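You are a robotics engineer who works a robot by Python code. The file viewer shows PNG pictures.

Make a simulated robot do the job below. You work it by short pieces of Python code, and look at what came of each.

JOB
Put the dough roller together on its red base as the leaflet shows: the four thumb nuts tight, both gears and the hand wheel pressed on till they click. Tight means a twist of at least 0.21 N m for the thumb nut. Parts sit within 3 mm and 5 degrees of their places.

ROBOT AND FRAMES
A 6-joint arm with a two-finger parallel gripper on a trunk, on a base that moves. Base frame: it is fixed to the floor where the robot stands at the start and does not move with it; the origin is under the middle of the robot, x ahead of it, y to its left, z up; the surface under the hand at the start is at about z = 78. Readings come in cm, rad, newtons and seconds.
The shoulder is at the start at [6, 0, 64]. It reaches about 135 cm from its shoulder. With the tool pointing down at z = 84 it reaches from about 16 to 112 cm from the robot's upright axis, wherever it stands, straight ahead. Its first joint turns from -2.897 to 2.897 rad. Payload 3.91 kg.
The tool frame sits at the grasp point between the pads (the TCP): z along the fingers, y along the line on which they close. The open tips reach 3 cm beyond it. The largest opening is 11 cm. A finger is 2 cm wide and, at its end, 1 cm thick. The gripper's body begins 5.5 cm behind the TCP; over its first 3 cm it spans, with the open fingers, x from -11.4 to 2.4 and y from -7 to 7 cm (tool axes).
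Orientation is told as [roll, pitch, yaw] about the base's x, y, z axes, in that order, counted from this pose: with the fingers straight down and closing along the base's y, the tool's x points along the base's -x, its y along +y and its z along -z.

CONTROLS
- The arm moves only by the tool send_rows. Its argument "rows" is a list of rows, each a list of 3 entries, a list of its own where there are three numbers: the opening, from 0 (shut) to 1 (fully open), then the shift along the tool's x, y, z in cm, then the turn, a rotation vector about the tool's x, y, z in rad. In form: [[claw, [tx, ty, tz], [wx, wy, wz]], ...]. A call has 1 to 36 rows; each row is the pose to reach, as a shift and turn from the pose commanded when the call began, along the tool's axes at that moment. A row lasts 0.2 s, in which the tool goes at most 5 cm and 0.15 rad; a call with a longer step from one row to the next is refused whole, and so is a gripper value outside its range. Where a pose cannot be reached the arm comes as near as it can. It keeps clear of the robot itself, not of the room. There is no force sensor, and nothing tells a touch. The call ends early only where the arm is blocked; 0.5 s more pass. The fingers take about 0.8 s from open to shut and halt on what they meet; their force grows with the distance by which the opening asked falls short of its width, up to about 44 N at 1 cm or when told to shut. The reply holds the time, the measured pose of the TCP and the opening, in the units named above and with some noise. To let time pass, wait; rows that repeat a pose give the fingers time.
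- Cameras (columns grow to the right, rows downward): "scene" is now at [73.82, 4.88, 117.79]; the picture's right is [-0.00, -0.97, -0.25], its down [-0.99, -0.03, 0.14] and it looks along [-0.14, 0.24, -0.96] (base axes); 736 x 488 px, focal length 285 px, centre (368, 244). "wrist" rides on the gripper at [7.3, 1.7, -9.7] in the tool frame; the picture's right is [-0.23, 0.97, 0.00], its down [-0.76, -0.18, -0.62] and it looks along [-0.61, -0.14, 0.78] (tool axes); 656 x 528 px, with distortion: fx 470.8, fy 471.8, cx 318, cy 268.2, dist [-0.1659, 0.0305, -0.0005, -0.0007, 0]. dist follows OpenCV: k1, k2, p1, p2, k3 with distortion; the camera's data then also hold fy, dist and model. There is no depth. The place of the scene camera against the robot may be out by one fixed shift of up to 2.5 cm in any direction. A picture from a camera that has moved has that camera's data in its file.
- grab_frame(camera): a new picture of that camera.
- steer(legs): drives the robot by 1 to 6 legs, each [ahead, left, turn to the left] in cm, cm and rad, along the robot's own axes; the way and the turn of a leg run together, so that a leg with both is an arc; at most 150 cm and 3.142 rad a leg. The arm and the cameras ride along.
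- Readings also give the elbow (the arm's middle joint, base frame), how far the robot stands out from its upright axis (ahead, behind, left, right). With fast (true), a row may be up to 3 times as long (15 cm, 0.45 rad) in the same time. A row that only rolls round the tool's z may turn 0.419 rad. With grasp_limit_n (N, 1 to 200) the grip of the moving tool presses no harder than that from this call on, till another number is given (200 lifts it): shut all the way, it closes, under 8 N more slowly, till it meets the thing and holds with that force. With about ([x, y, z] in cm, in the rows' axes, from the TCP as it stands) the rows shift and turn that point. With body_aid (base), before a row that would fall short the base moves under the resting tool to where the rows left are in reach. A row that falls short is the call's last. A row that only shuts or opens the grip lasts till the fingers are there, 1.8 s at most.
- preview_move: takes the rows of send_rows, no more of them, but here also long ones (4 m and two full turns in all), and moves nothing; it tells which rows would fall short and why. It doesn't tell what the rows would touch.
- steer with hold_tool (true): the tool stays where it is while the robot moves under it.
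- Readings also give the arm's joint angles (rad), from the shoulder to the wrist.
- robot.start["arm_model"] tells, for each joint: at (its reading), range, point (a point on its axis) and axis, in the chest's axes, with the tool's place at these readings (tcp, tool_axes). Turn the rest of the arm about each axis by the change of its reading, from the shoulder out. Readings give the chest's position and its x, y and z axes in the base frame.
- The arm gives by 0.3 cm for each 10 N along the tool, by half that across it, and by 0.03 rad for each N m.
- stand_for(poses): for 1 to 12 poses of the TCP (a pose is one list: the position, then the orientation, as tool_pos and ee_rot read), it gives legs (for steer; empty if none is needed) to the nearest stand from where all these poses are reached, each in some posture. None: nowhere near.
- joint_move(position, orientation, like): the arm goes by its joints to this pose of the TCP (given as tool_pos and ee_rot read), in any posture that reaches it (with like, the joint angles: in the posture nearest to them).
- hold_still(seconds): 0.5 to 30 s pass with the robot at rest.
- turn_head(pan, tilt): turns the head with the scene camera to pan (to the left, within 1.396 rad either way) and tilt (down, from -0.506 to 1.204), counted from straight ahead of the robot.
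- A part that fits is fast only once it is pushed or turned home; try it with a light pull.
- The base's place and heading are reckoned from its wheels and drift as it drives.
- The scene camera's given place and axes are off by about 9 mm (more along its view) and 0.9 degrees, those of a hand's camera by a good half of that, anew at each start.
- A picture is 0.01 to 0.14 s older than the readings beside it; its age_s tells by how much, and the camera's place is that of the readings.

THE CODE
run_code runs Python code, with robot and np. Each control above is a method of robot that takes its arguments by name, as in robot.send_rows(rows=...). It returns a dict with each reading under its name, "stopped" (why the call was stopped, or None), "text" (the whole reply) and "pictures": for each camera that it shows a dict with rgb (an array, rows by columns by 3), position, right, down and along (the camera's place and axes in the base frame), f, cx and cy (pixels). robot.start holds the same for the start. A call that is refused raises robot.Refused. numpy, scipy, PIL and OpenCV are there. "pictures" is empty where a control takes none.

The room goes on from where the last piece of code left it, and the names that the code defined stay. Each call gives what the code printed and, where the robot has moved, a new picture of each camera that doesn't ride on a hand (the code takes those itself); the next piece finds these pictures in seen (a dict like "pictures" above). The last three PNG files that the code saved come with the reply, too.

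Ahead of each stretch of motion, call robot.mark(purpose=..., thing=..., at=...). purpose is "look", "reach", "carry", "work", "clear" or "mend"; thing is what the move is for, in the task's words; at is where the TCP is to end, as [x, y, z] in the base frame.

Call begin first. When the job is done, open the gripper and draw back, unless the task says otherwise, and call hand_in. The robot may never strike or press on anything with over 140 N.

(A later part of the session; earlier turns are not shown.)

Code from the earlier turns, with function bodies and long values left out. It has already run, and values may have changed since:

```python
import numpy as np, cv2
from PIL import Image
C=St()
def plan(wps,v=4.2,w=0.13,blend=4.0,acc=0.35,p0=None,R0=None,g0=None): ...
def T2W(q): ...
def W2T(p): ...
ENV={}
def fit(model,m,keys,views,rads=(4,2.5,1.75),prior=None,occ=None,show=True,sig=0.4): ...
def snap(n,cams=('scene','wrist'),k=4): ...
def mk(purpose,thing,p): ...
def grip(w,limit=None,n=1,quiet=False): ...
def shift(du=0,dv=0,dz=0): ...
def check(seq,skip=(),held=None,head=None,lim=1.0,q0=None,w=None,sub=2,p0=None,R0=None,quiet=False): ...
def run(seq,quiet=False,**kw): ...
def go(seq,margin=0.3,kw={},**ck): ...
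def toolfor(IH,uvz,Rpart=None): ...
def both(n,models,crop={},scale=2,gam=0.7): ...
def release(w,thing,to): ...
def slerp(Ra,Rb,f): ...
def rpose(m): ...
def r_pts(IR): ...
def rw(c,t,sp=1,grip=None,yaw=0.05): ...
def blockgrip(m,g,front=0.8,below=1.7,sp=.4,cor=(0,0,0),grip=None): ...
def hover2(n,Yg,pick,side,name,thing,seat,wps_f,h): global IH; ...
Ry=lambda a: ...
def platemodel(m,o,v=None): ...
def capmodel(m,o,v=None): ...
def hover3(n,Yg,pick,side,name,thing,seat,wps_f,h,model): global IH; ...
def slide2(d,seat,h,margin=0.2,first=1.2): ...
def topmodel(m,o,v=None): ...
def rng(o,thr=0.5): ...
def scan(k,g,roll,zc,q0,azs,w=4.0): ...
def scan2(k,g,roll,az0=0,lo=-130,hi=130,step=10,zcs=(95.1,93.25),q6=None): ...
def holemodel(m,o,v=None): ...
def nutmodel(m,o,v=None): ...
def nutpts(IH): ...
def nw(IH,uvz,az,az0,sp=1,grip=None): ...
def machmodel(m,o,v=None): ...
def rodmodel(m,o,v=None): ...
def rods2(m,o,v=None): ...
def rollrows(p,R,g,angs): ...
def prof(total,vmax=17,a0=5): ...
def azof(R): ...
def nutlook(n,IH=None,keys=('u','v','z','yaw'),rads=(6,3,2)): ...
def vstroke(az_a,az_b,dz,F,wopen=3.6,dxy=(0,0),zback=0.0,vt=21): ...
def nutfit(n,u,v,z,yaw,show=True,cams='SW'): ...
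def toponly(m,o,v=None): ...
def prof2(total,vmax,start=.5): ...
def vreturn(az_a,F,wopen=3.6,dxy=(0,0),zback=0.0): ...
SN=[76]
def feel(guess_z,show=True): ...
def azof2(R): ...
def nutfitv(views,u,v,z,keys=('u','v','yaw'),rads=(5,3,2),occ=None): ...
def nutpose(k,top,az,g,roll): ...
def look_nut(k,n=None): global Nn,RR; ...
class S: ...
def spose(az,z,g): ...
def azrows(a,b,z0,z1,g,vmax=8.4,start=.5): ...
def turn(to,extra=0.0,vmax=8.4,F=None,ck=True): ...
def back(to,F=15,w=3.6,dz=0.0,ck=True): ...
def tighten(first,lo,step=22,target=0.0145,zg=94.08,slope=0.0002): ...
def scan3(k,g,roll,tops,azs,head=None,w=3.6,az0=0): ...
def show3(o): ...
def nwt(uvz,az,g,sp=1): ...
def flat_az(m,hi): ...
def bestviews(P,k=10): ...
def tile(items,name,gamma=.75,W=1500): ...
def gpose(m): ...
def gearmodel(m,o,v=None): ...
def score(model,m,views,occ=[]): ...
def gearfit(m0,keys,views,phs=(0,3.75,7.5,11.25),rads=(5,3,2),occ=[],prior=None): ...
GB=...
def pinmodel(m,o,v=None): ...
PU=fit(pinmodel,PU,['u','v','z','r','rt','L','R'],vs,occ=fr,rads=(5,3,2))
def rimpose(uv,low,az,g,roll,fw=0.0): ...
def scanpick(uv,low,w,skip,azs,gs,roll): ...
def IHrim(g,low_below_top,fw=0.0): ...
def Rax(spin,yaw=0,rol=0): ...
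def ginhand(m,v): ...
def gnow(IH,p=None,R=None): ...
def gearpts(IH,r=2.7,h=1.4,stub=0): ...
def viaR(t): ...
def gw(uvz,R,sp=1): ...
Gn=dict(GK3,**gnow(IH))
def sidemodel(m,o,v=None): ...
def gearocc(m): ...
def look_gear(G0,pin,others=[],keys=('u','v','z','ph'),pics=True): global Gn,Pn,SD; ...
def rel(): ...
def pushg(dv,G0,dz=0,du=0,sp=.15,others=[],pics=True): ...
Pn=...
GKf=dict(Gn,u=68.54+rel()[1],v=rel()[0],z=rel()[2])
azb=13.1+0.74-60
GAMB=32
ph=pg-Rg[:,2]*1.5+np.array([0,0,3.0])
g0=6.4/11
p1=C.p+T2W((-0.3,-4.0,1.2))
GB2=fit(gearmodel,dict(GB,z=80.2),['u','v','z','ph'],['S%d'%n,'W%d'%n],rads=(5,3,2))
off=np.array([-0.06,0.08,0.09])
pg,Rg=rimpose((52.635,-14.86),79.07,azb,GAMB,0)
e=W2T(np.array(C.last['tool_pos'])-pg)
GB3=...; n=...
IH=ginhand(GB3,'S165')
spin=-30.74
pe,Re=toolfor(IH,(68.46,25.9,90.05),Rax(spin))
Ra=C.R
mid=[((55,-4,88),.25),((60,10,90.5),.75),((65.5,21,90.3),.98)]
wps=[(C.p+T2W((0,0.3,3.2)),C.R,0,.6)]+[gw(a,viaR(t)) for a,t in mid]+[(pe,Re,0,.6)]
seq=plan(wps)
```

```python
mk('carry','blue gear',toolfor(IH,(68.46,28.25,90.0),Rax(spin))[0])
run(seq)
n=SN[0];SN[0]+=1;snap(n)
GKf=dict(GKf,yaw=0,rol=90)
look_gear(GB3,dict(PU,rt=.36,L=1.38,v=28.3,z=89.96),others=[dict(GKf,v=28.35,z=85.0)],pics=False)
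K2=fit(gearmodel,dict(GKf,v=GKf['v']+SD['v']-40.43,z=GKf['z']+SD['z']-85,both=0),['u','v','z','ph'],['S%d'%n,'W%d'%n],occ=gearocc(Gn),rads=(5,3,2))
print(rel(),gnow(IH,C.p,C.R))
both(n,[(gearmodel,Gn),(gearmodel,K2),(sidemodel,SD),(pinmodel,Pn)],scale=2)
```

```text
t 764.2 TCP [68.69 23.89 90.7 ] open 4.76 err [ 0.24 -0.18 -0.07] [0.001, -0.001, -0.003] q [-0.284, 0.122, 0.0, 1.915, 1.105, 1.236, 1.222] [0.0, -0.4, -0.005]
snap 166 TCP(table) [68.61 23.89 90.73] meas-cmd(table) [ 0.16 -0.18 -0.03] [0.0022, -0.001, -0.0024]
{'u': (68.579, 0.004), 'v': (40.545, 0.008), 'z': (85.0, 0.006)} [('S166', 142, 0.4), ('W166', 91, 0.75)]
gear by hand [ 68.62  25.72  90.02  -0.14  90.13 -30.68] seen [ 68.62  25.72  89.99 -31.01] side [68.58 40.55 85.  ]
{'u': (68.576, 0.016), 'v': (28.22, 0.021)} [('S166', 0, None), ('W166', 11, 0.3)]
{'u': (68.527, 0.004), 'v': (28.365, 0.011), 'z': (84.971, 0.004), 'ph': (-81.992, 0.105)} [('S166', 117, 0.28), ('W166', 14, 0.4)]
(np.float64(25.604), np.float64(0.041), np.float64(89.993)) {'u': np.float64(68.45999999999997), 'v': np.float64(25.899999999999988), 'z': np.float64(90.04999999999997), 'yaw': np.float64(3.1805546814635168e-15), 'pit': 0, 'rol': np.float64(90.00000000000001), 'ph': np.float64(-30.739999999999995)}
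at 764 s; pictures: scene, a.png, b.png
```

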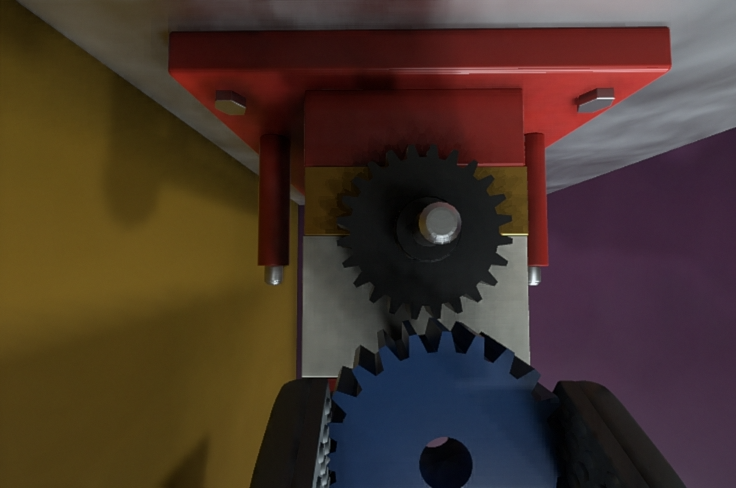

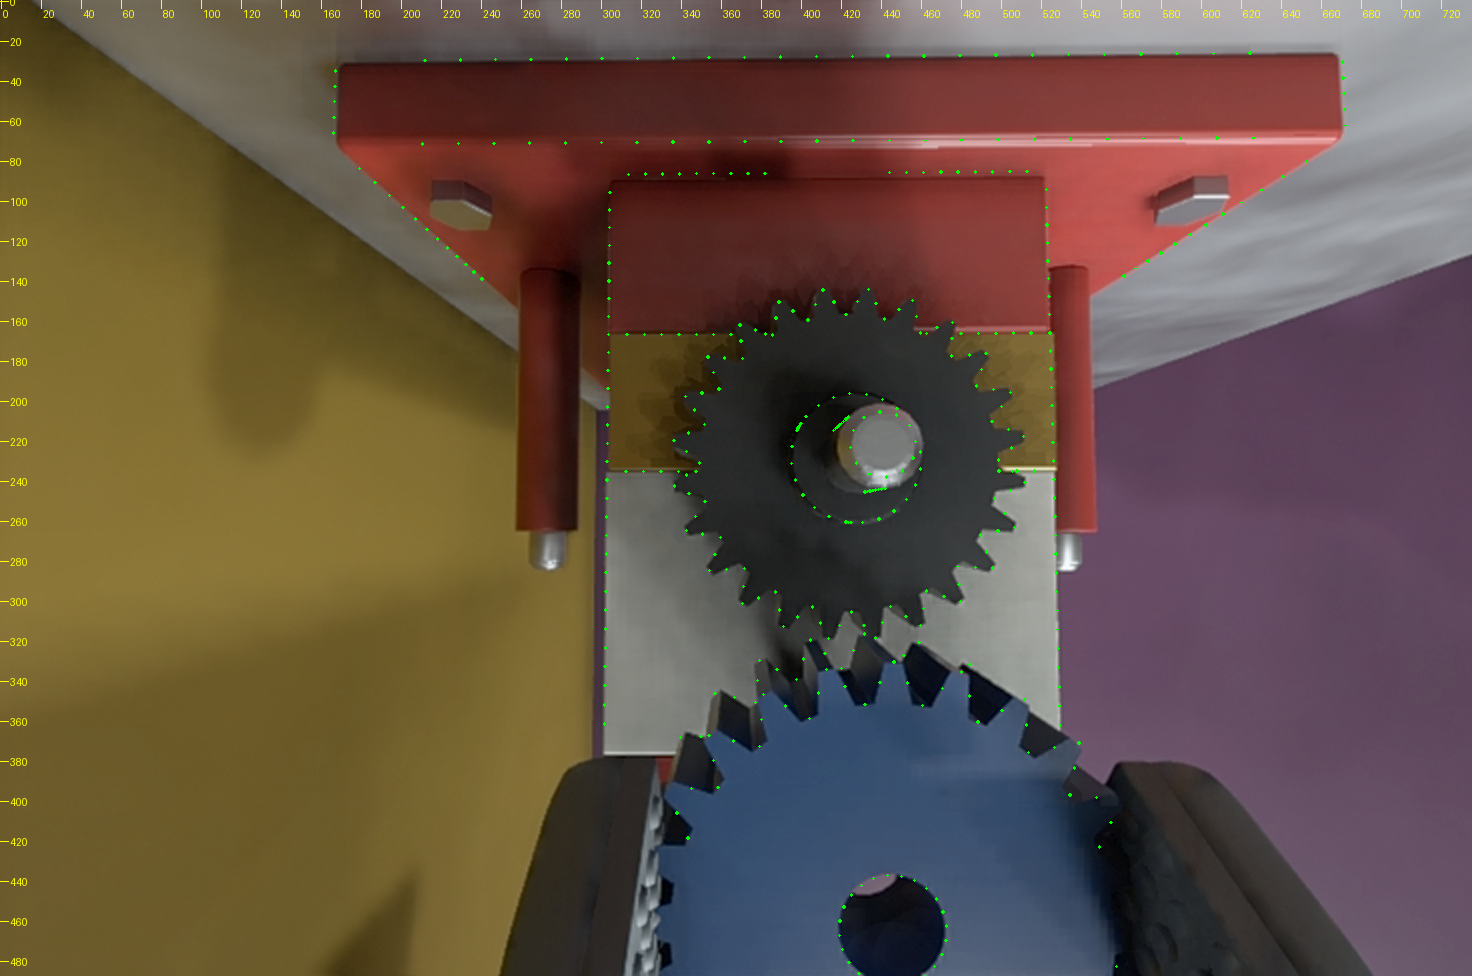

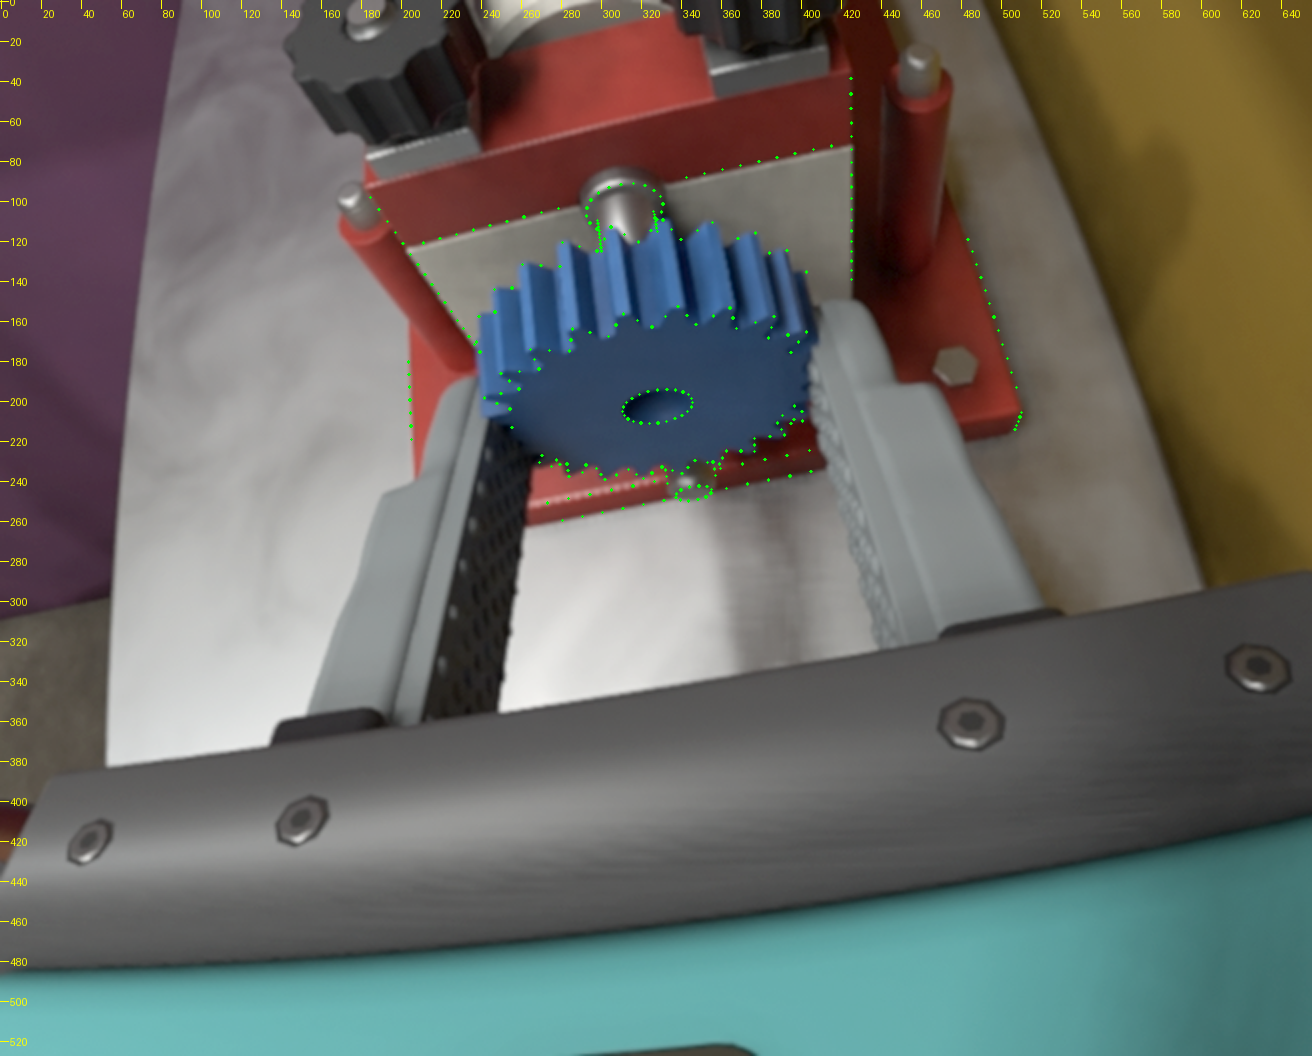

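```python
def gcmd(du,dv,dz,dph=0,sp=.2):
    c=gnow(IH,C.p,C.R);p,R=toolfor(IH,(c['u']+du,c['v']+dv,c['z']+dz),Rax(c['ph']+dph,c['yaw'],c['rol']-90));return (p,R,0,sp)
mk('work','blue gear',shift(-0.07,2.65,-0.02))
run(plan([gcmd(-0.07,0.9,-0.02,0.4,.3),gcmd(-0.07,1.65,-0.02,0.4,.15)],blend=0.3))
OTH=[dict(GKf,v=28.35,z=85.0)]
n=SN[0];SN[0]+=1;snap(n);look_gear(GB3,None,OTH);print(rel(),gnow(IH,C.p,C.R)['v'])
```

```text
t 765.3 TCP [68.56 25.65 90.75] open 4.76 err [ 0.18 -0.07  0.  ] [0.001, -0.002, -0.004] q [-0.312, 0.122, 0.0, 1.913, 1.114, 1.21, 1.227] [0.0, -0.4, -0.005]
snap 167 TCP(table) [68.49 25.62 90.74] meas-cmd(table) [ 0.11 -0.1  -0.  ] [0.0008, -0.0012, -0.0028]
{'u': (68.562, 0.004), 'v': (40.566, 0.007), 'z': (85.019, 0.006)} [('S167', 111, 0.51), ('W167', 73, 0.47)]
gear by hand [ 68.51  27.45  90.03  -0.16  90.05 -30.27] seen [ 68.5   27.45  90.   -30.61] side [68.56 40.57 85.02]
(np.float64(27.319), np.float64(-0.059), np.float64(89.98)) 27.549999999999972
at 765 s; pictures: scene, a.png, b.png
```

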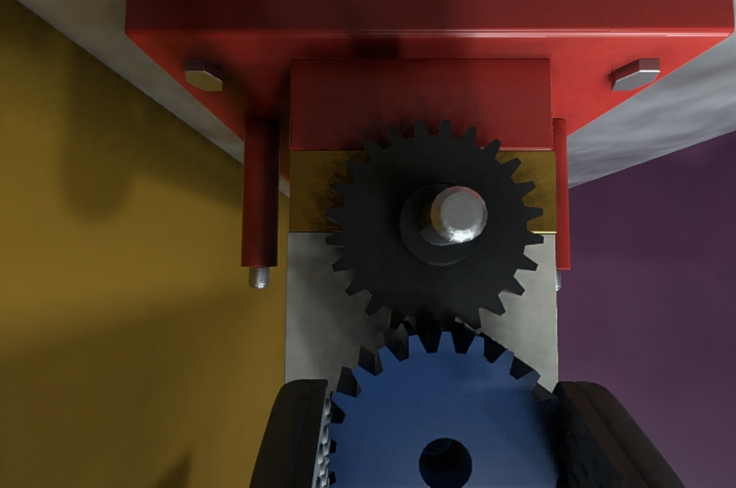

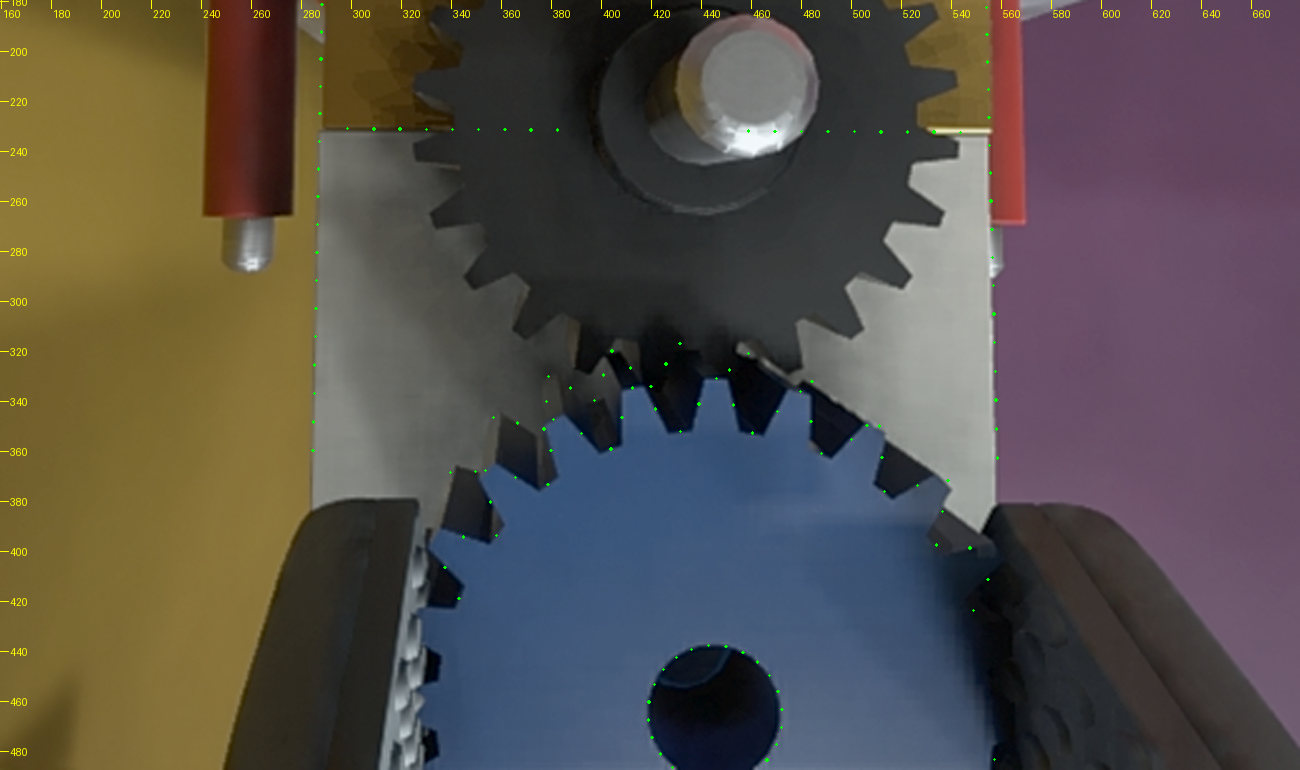

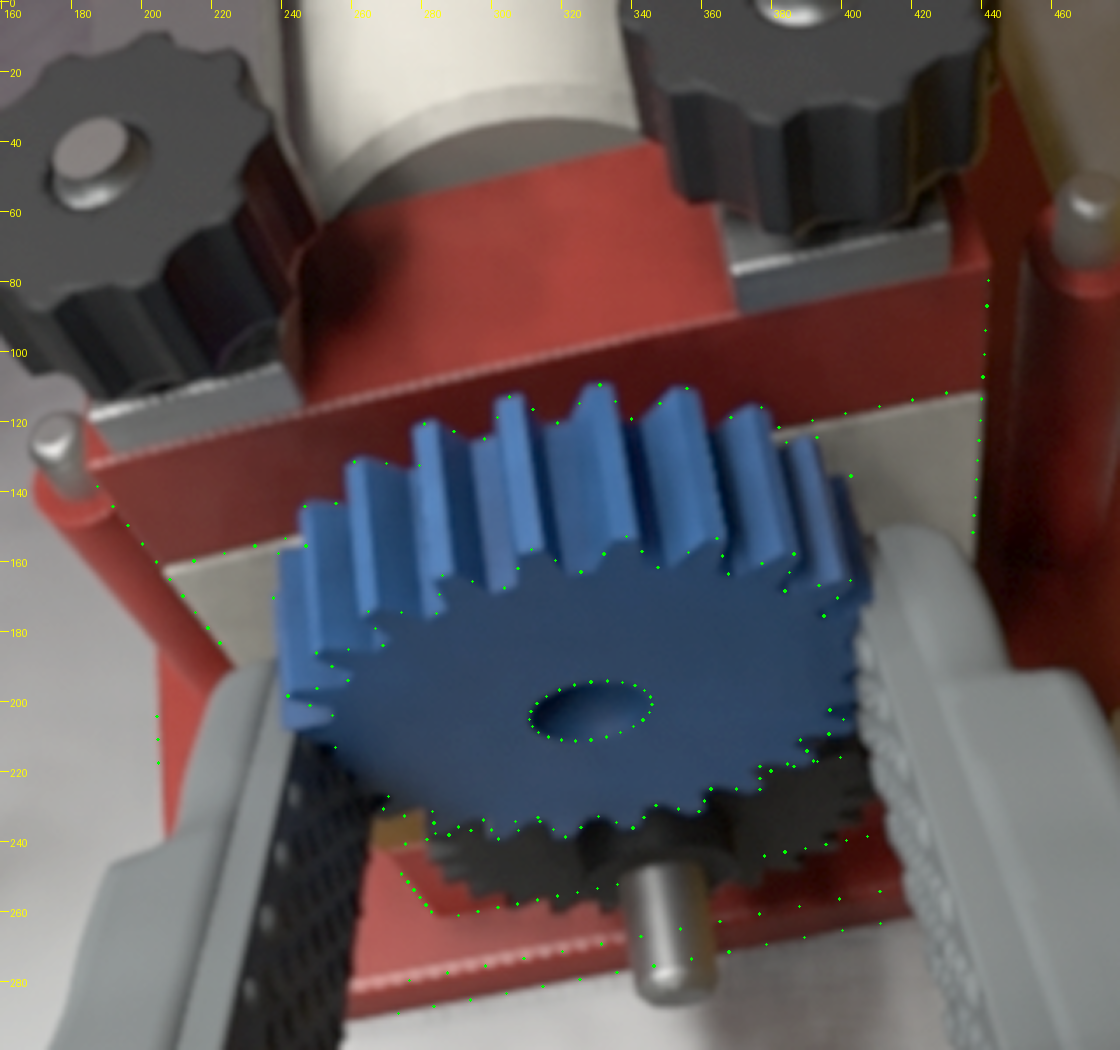

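```python
run(plan([gcmd(0,0.9,0,0,.2),gcmd(0,1.8,-0.15,0,.1)],blend=0.3))
n=SN[0];SN[0]+=1;snap(n);look_gear(GB3,None,OTH);print(rel(),gnow(IH,C.p,C.R)['v'],'slip',Gn['v']-gnow(IH)['v'])
```

```text
t 766.4 TCP [68.56 26.47 90.7 ] open 4.76 err [ 0.19 -1.05  0.1 ] [-0.003, -0.001, -0.002] q [-0.332, 0.126, 0.0, 1.909, 1.114, 1.196, 1.236] [0.01, -0.43, -0.007]
snap 168 TCP(table) [68.51 26.48 90.72] meas-cmd(table) [ 0.14 -1.04  0.12] [-0.0027, -0.002, -0.0011]
{'u': (68.559, 0.004), 'v': (40.519, 0.006), 'z': (84.986, 0.007)} [('S168', 83, 0.39), ('W168', 67, 0.36)]
gear by hand [ 68.53  28.31  90.    -0.06  89.84 -30.23] seen [ 68.52  28.31  89.96 -30.56] side [68.56 40.52 84.99]
(np.float64(28.225), np.float64(-0.035), np.float64(89.977)) 29.34999999999996 slip 0.003449189398082808
at 766 s; pictures: scene, a.png, b.png
```

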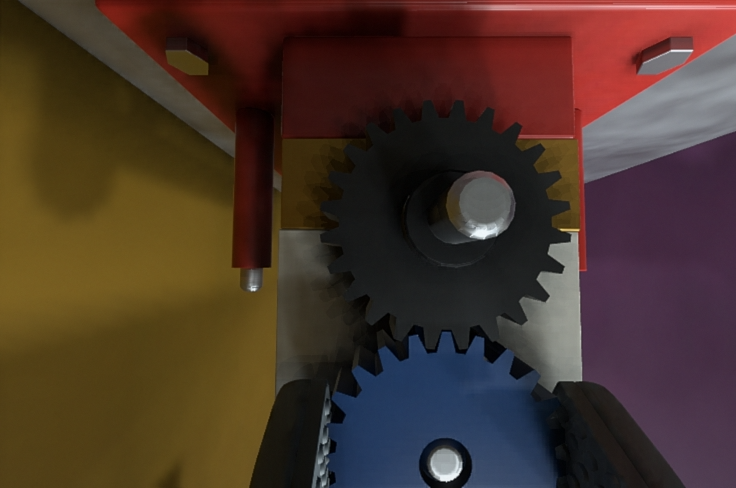

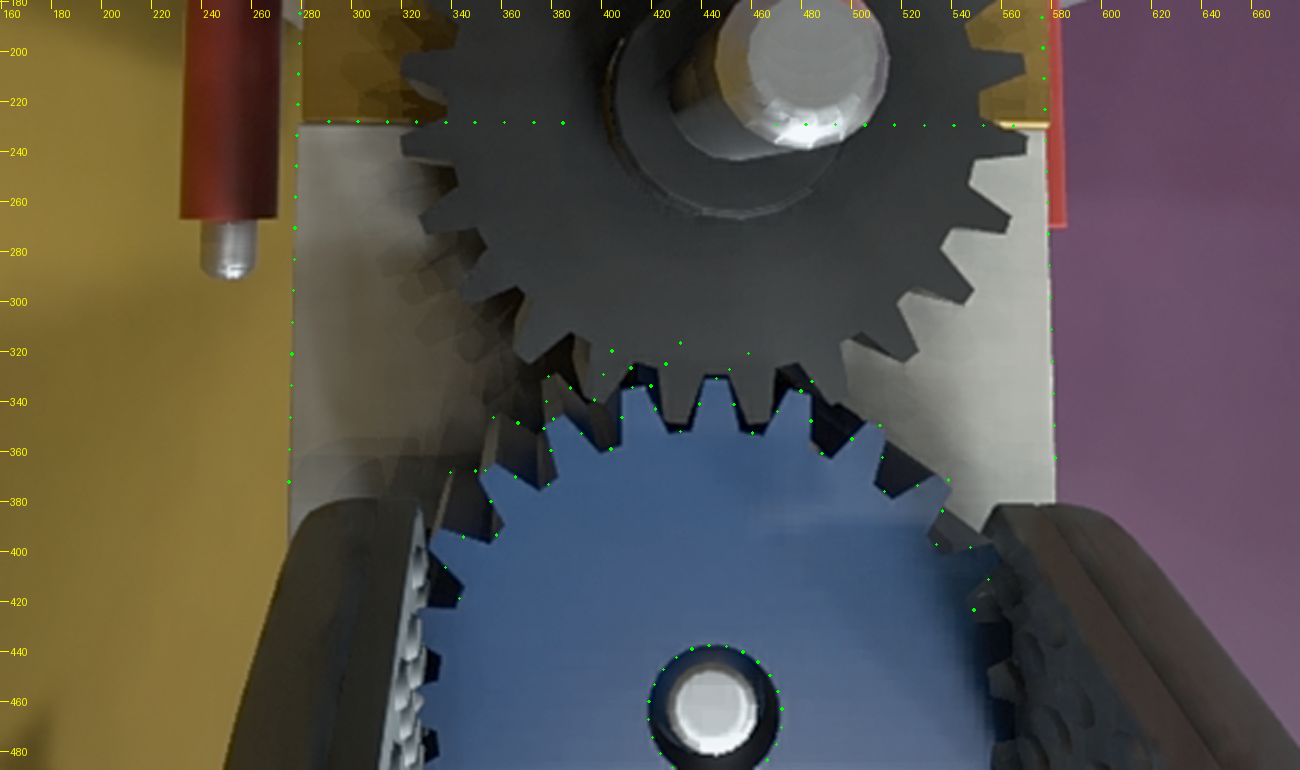

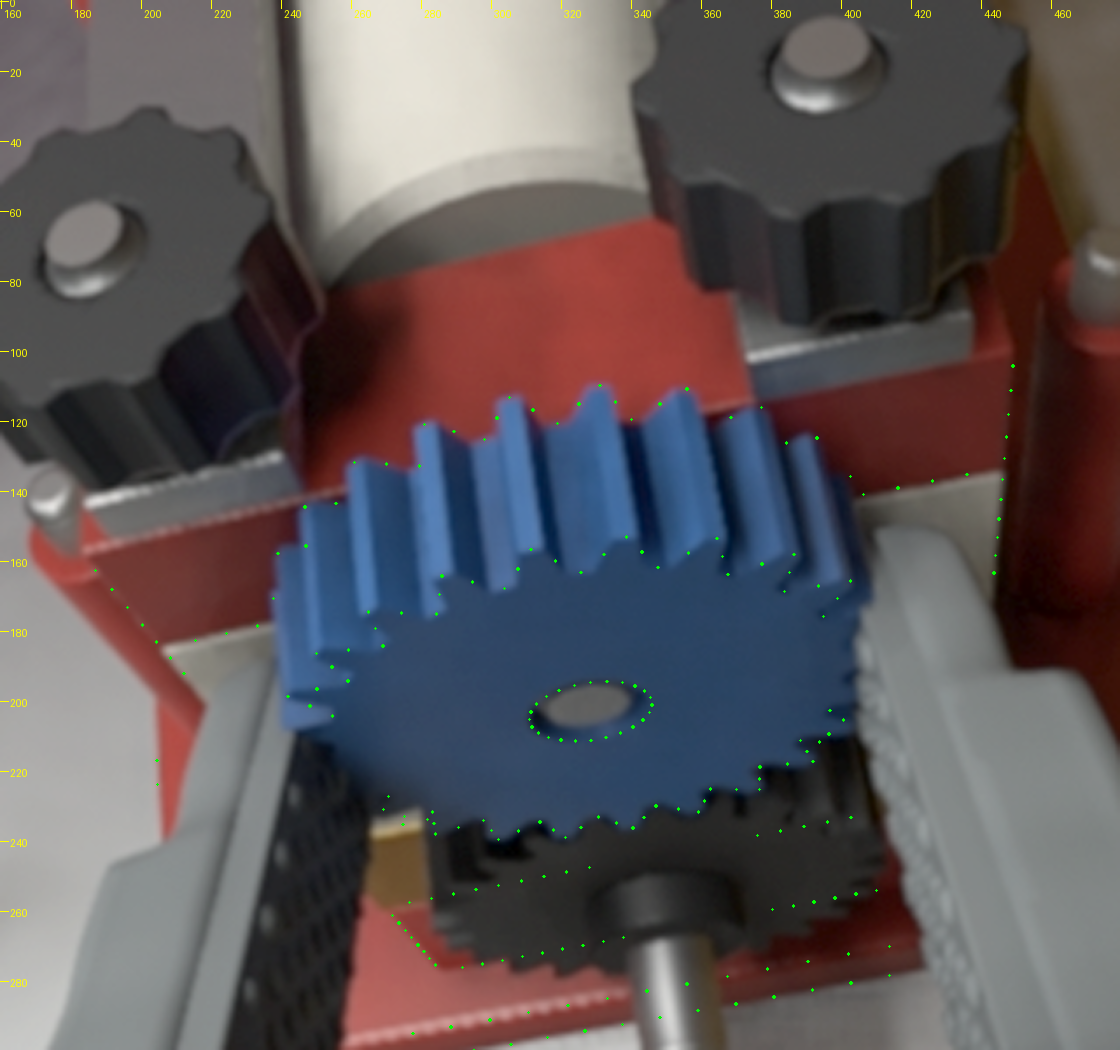

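```python
c0=gnow(IH,C.p,C.R)['v']
run(plan([gcmd(0,28.0-c0,0.15,0,.12)]))
n=SN[0];SN[0]+=1;snap(n);look_gear(GB3,None,OTH,pics=False);print(rel(),gnow(IH,C.p,C.R)['v'],'slip',Gn['v']-gnow(IH)['v'])
tile([('W168',(280,170,380,240),7),('W%d'%n,(280,170,380,240),7),('W168',(220,10,400,130),4),('W%d'%n,(220,10,400,130),4),('S168',(400,420,500,488),7),('S%d'%n,(400,420,500,488),7)],'a.png')
```

```text
t 767.7 TCP [68.44 26.16 90.72] open 4.76 err [ 0.06 -0.01 -0.03] [-0.001, -0.003, -0.004] q [-0.321, 0.124, 0.0, 1.913, 1.117, 1.201, 1.229] [0.0, -0.38, -0.005]
snap 169 TCP(table) [68.43 26.17 90.72] meas-cmd(table) [ 0.05  0.   -0.03] [-0.0001, -0.0038, -0.0034]
{'u': (68.516, 0.004), 'v': (40.518, 0.006), 'z': (85.015, 0.006)} [('S169', 96, 0.47), ('W169', 71, 0.6)]
gear by hand [ 68.45  28.    90.    -0.19  90.   -30.12] seen [ 68.45  28.01  89.98 -30.52] side [68.52 40.52 85.02]
(np.float64(27.92), np.float64(-0.066), np.float64(89.961)) 27.999999999999986 slip 0.0051886072472377975
at 768 s; pictures: scene, w.png, a.png
```

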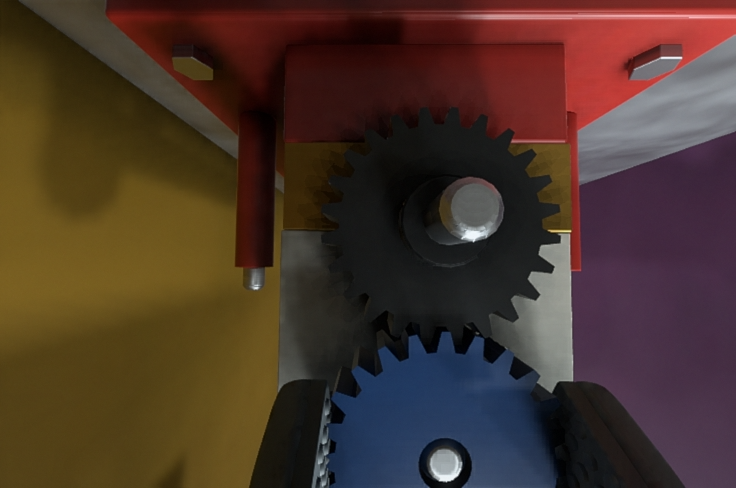

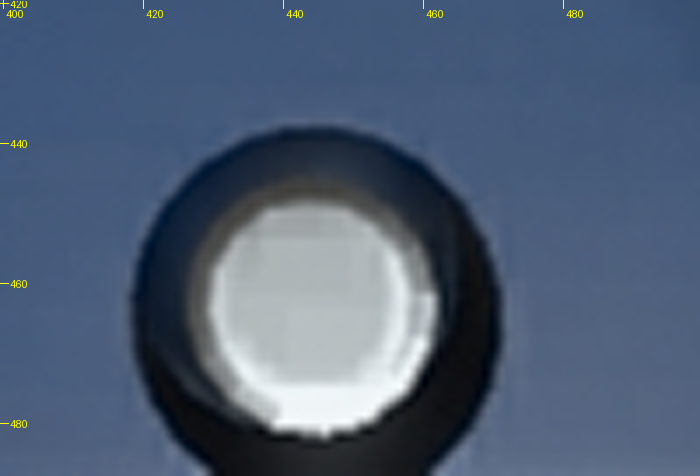

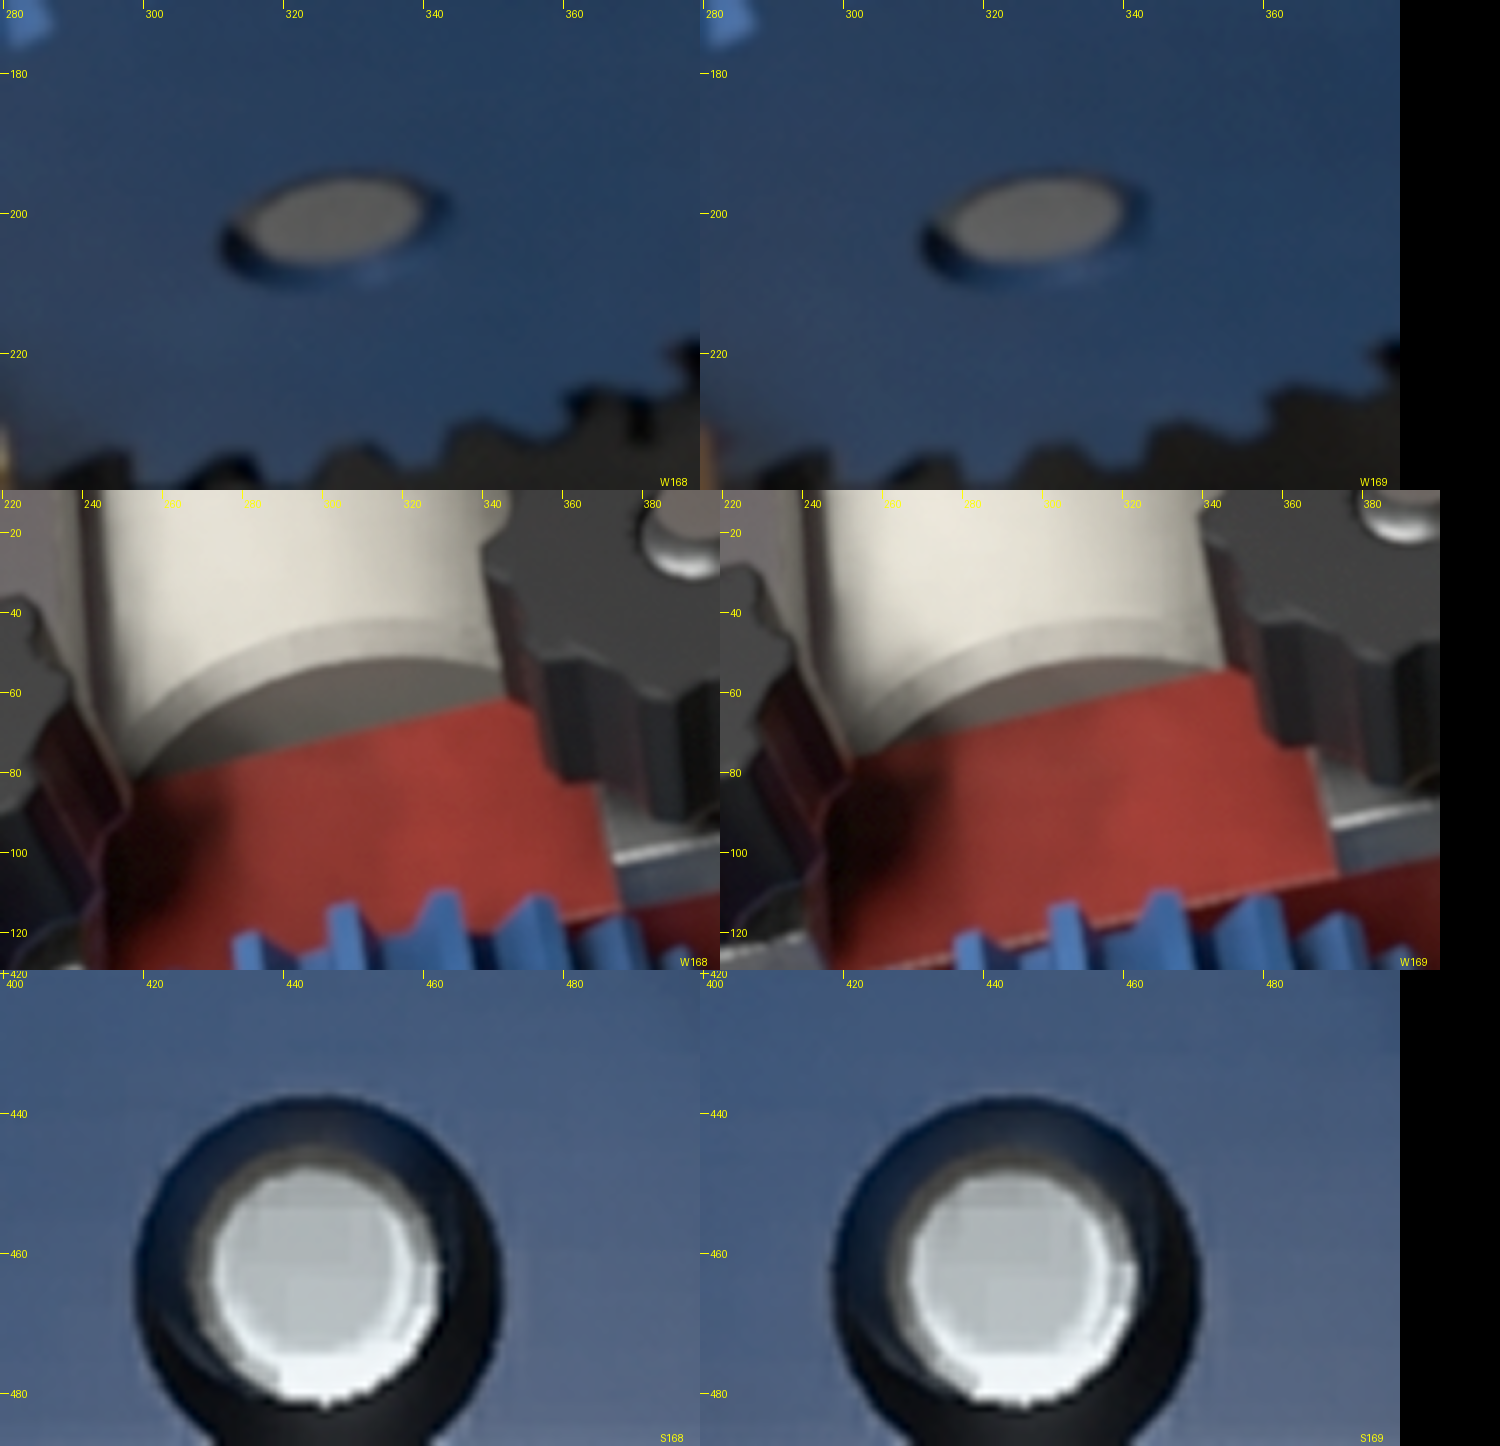

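```python
run(plan([gcmd(0,0.47,-0.02,0,.12)]))
n=SN[0];SN[0]+=1;snap(n);look_gear(GB3,None,OTH,pics=False);print(rel(),gnow(IH,C.p,C.R)['v'])
GBf=dict(Gn,u=68.54+rel()[1],v=rel()[0],z=rel()[2])
print(bestviews((74.28,-25.88,80.5),12));print(bestviews((74.3,-22,82.5),12))
tile([('S151',(540,260,736,488),3),('W151',(0,20,200,260),3),('W152',(0,60,200,340),2.5),('S152',(600,300,736,488),3),('S102',(520,0,736,130),4),('W133',(330,160,520,280),4)],'a.png')
```

```text
t 768.1 TCP [68.45 26.14 90.72] open 4.76 err [ 0.07 -0.5  -0.01] [-0.001, -0.003, -0.004] q [-0.323, 0.124, 0.0, 1.913, 1.117, 1.199, 1.23] [0.0, -0.41, -0.007]
snap 170 TCP(table) [68.43 26.15 90.72] meas-cmd(table) [ 0.05 -0.49 -0.01] [-0.0004, -0.0036, -0.0034]
{'u': (68.516, 0.004), 'v': (40.533, 0.006), 'z': (85.015, 0.006)} [('S170', 106, 0.51), ('W170', 72, 0.58)]
gear by hand [ 68.45  27.98  90.    -0.19  89.98 -30.13] seen [ 68.45  27.99  89.97 -30.54] side [68.52 40.53 85.02]
(np.float64(27.886), np.float64(-0.065), np.float64(89.96)) 28.469999999999974
[(np.float64(13.0), 'W134', (431, 264), [0.99, -0.06, -0.1]), (np.float64(12.9), 'W103', (141, 224), [0.9, 0.44, 0.04]), (np.float64(12.7), 'W165', (487, 320), [0.8, -0.57, -0.18]), (np.float64(12.6), 'W102', (143, 189), [0.9, 0.44, -0.03]), (np.float64(12.4), 'W62', (17, 500), [0.67, -0.67, -0.32]), (np.float64(12.3), 'W133', (423, 214), [0.98, -0.06, -0.21]), (np.float64(12.2), 'W164', (472, 270), [0.78, -0.56, -0.28]), (np.float64(12.1), 'S103', (659, 23), [0.94, 0.23, -0.23]), (np.float64(11.4), 'S102', (609, 64), [0.91, 0.25, -0.32]), (np.float64(11.0), 'W48', (194, 331), [0.91, -0.41, -0.11]), (np.float64(10.5), 'W45', (149, 339), [0.87, -0.49, -0.11]), (np.float64(9.7), 'W38', (47, 302), [0.77, -0.63, -0.11])]
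[(np.float64(41.6), 'W34', (50, 176), [0.61, 0.69, -0.39]), (np.float64(35.9), 'W33', (72, 67), [0.49, 0.65, -0.57]), (np.float64(31.2), 'W152', (72, 313), [0.76, -0.64, -0.11]), (np.float64(28.2), 'W151', (86, 195), [0.75, -0.58, -0.34]), (np.float64(13.6), 'W165', (538, 332), [0.86, -0.5, -0.13]), (np.float64(13.1), 'W164', (519, 277), [0.83, -0.5, -0.24]), (np.float64(13.0), 'W134', (488, 280), [1.0, 0.05, -0.05]), (np.float64(12.4), 'W133', (477, 227), [0.99, 0.05, -0.15]), (np.float64(12.2), 'W103', (191, 237), [0.85, 0.52, 0.09]), (np.float64(12.0), 'W102', (192, 204), [0.85, 0.52, 0.02]), (np.float64(11.4), 'W48', (238, 347), [0.94, -0.33, -0.06]), (np.float64(11.1), 'S102', (569, 5), [0.89, 0.39, -0.23])]
at 768 s; pictures: scene, w.png
```

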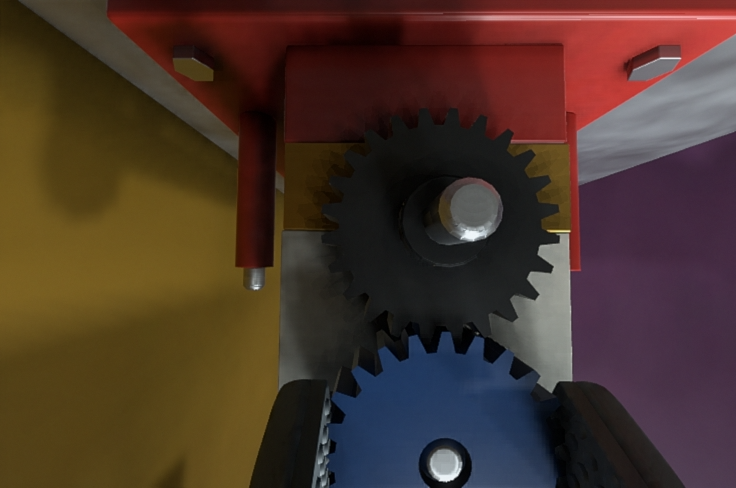

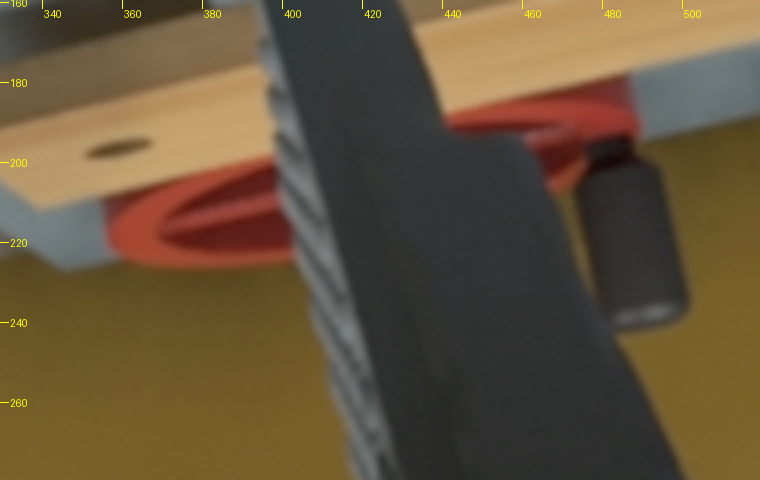

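```python
a_=gcmd(0,0.6,-0.08,0,.12);b_=gcmd(0,0.03,0,0,.15)
run(plan([a_])+plan([b_],p0=a_[0],R0=a_[1]))
n=SN[0];SN[0]+=1;snap(n);look_gear(GB3,None,OTH,pics=False);print(rel(),gnow(IH,C.p,C.R)['v'])
GBf=dict(Gn,u=68.54+rel()[1],v=rel()[0],z=rel()[2])
tile([('S151',(540,260,736,488),3),('W151',(0,20,200,260),3),('W152',(0,60,200,340),2.5),('S152',(600,300,736,488),3),('W165',(390,260,570,370),4),('W%d'%n,(220,10,400,240),3)],'a.png')
Image.open('a.png').save('b.png')
```

```text
t 769.1 TCP [68.52 26.46 90.74] open 4.76 err [ 0.14 -0.21  0.01] [-0.001, -0.003, -0.004] q [-0.326, 0.124, 0.0, 1.911, 1.119, 1.196, 1.232] [0.0, -0.4, -0.005]
snap 171 TCP(table) [68.47 26.47 90.73] meas-cmd(table) [ 0.1 -0.2  0. ] [-0.0004, -0.0034, -0.0037]
{'u': (68.56, 0.004), 'v': (40.522, 0.006), 'z': (85.016, 0.007)} [('S171', 81, 0.32), ('W171', 66, 0.38)]
gear by hand [ 68.5   28.3   90.01  -0.21  89.98 -30.14] seen [ 68.49  28.3   89.99 -30.53] side [68.56 40.52 85.02]
(np.float64(28.212), np.float64(-0.066), np.float64(89.97)) 28.499999999999964
at 769 s; pictures: scene, w.png
```

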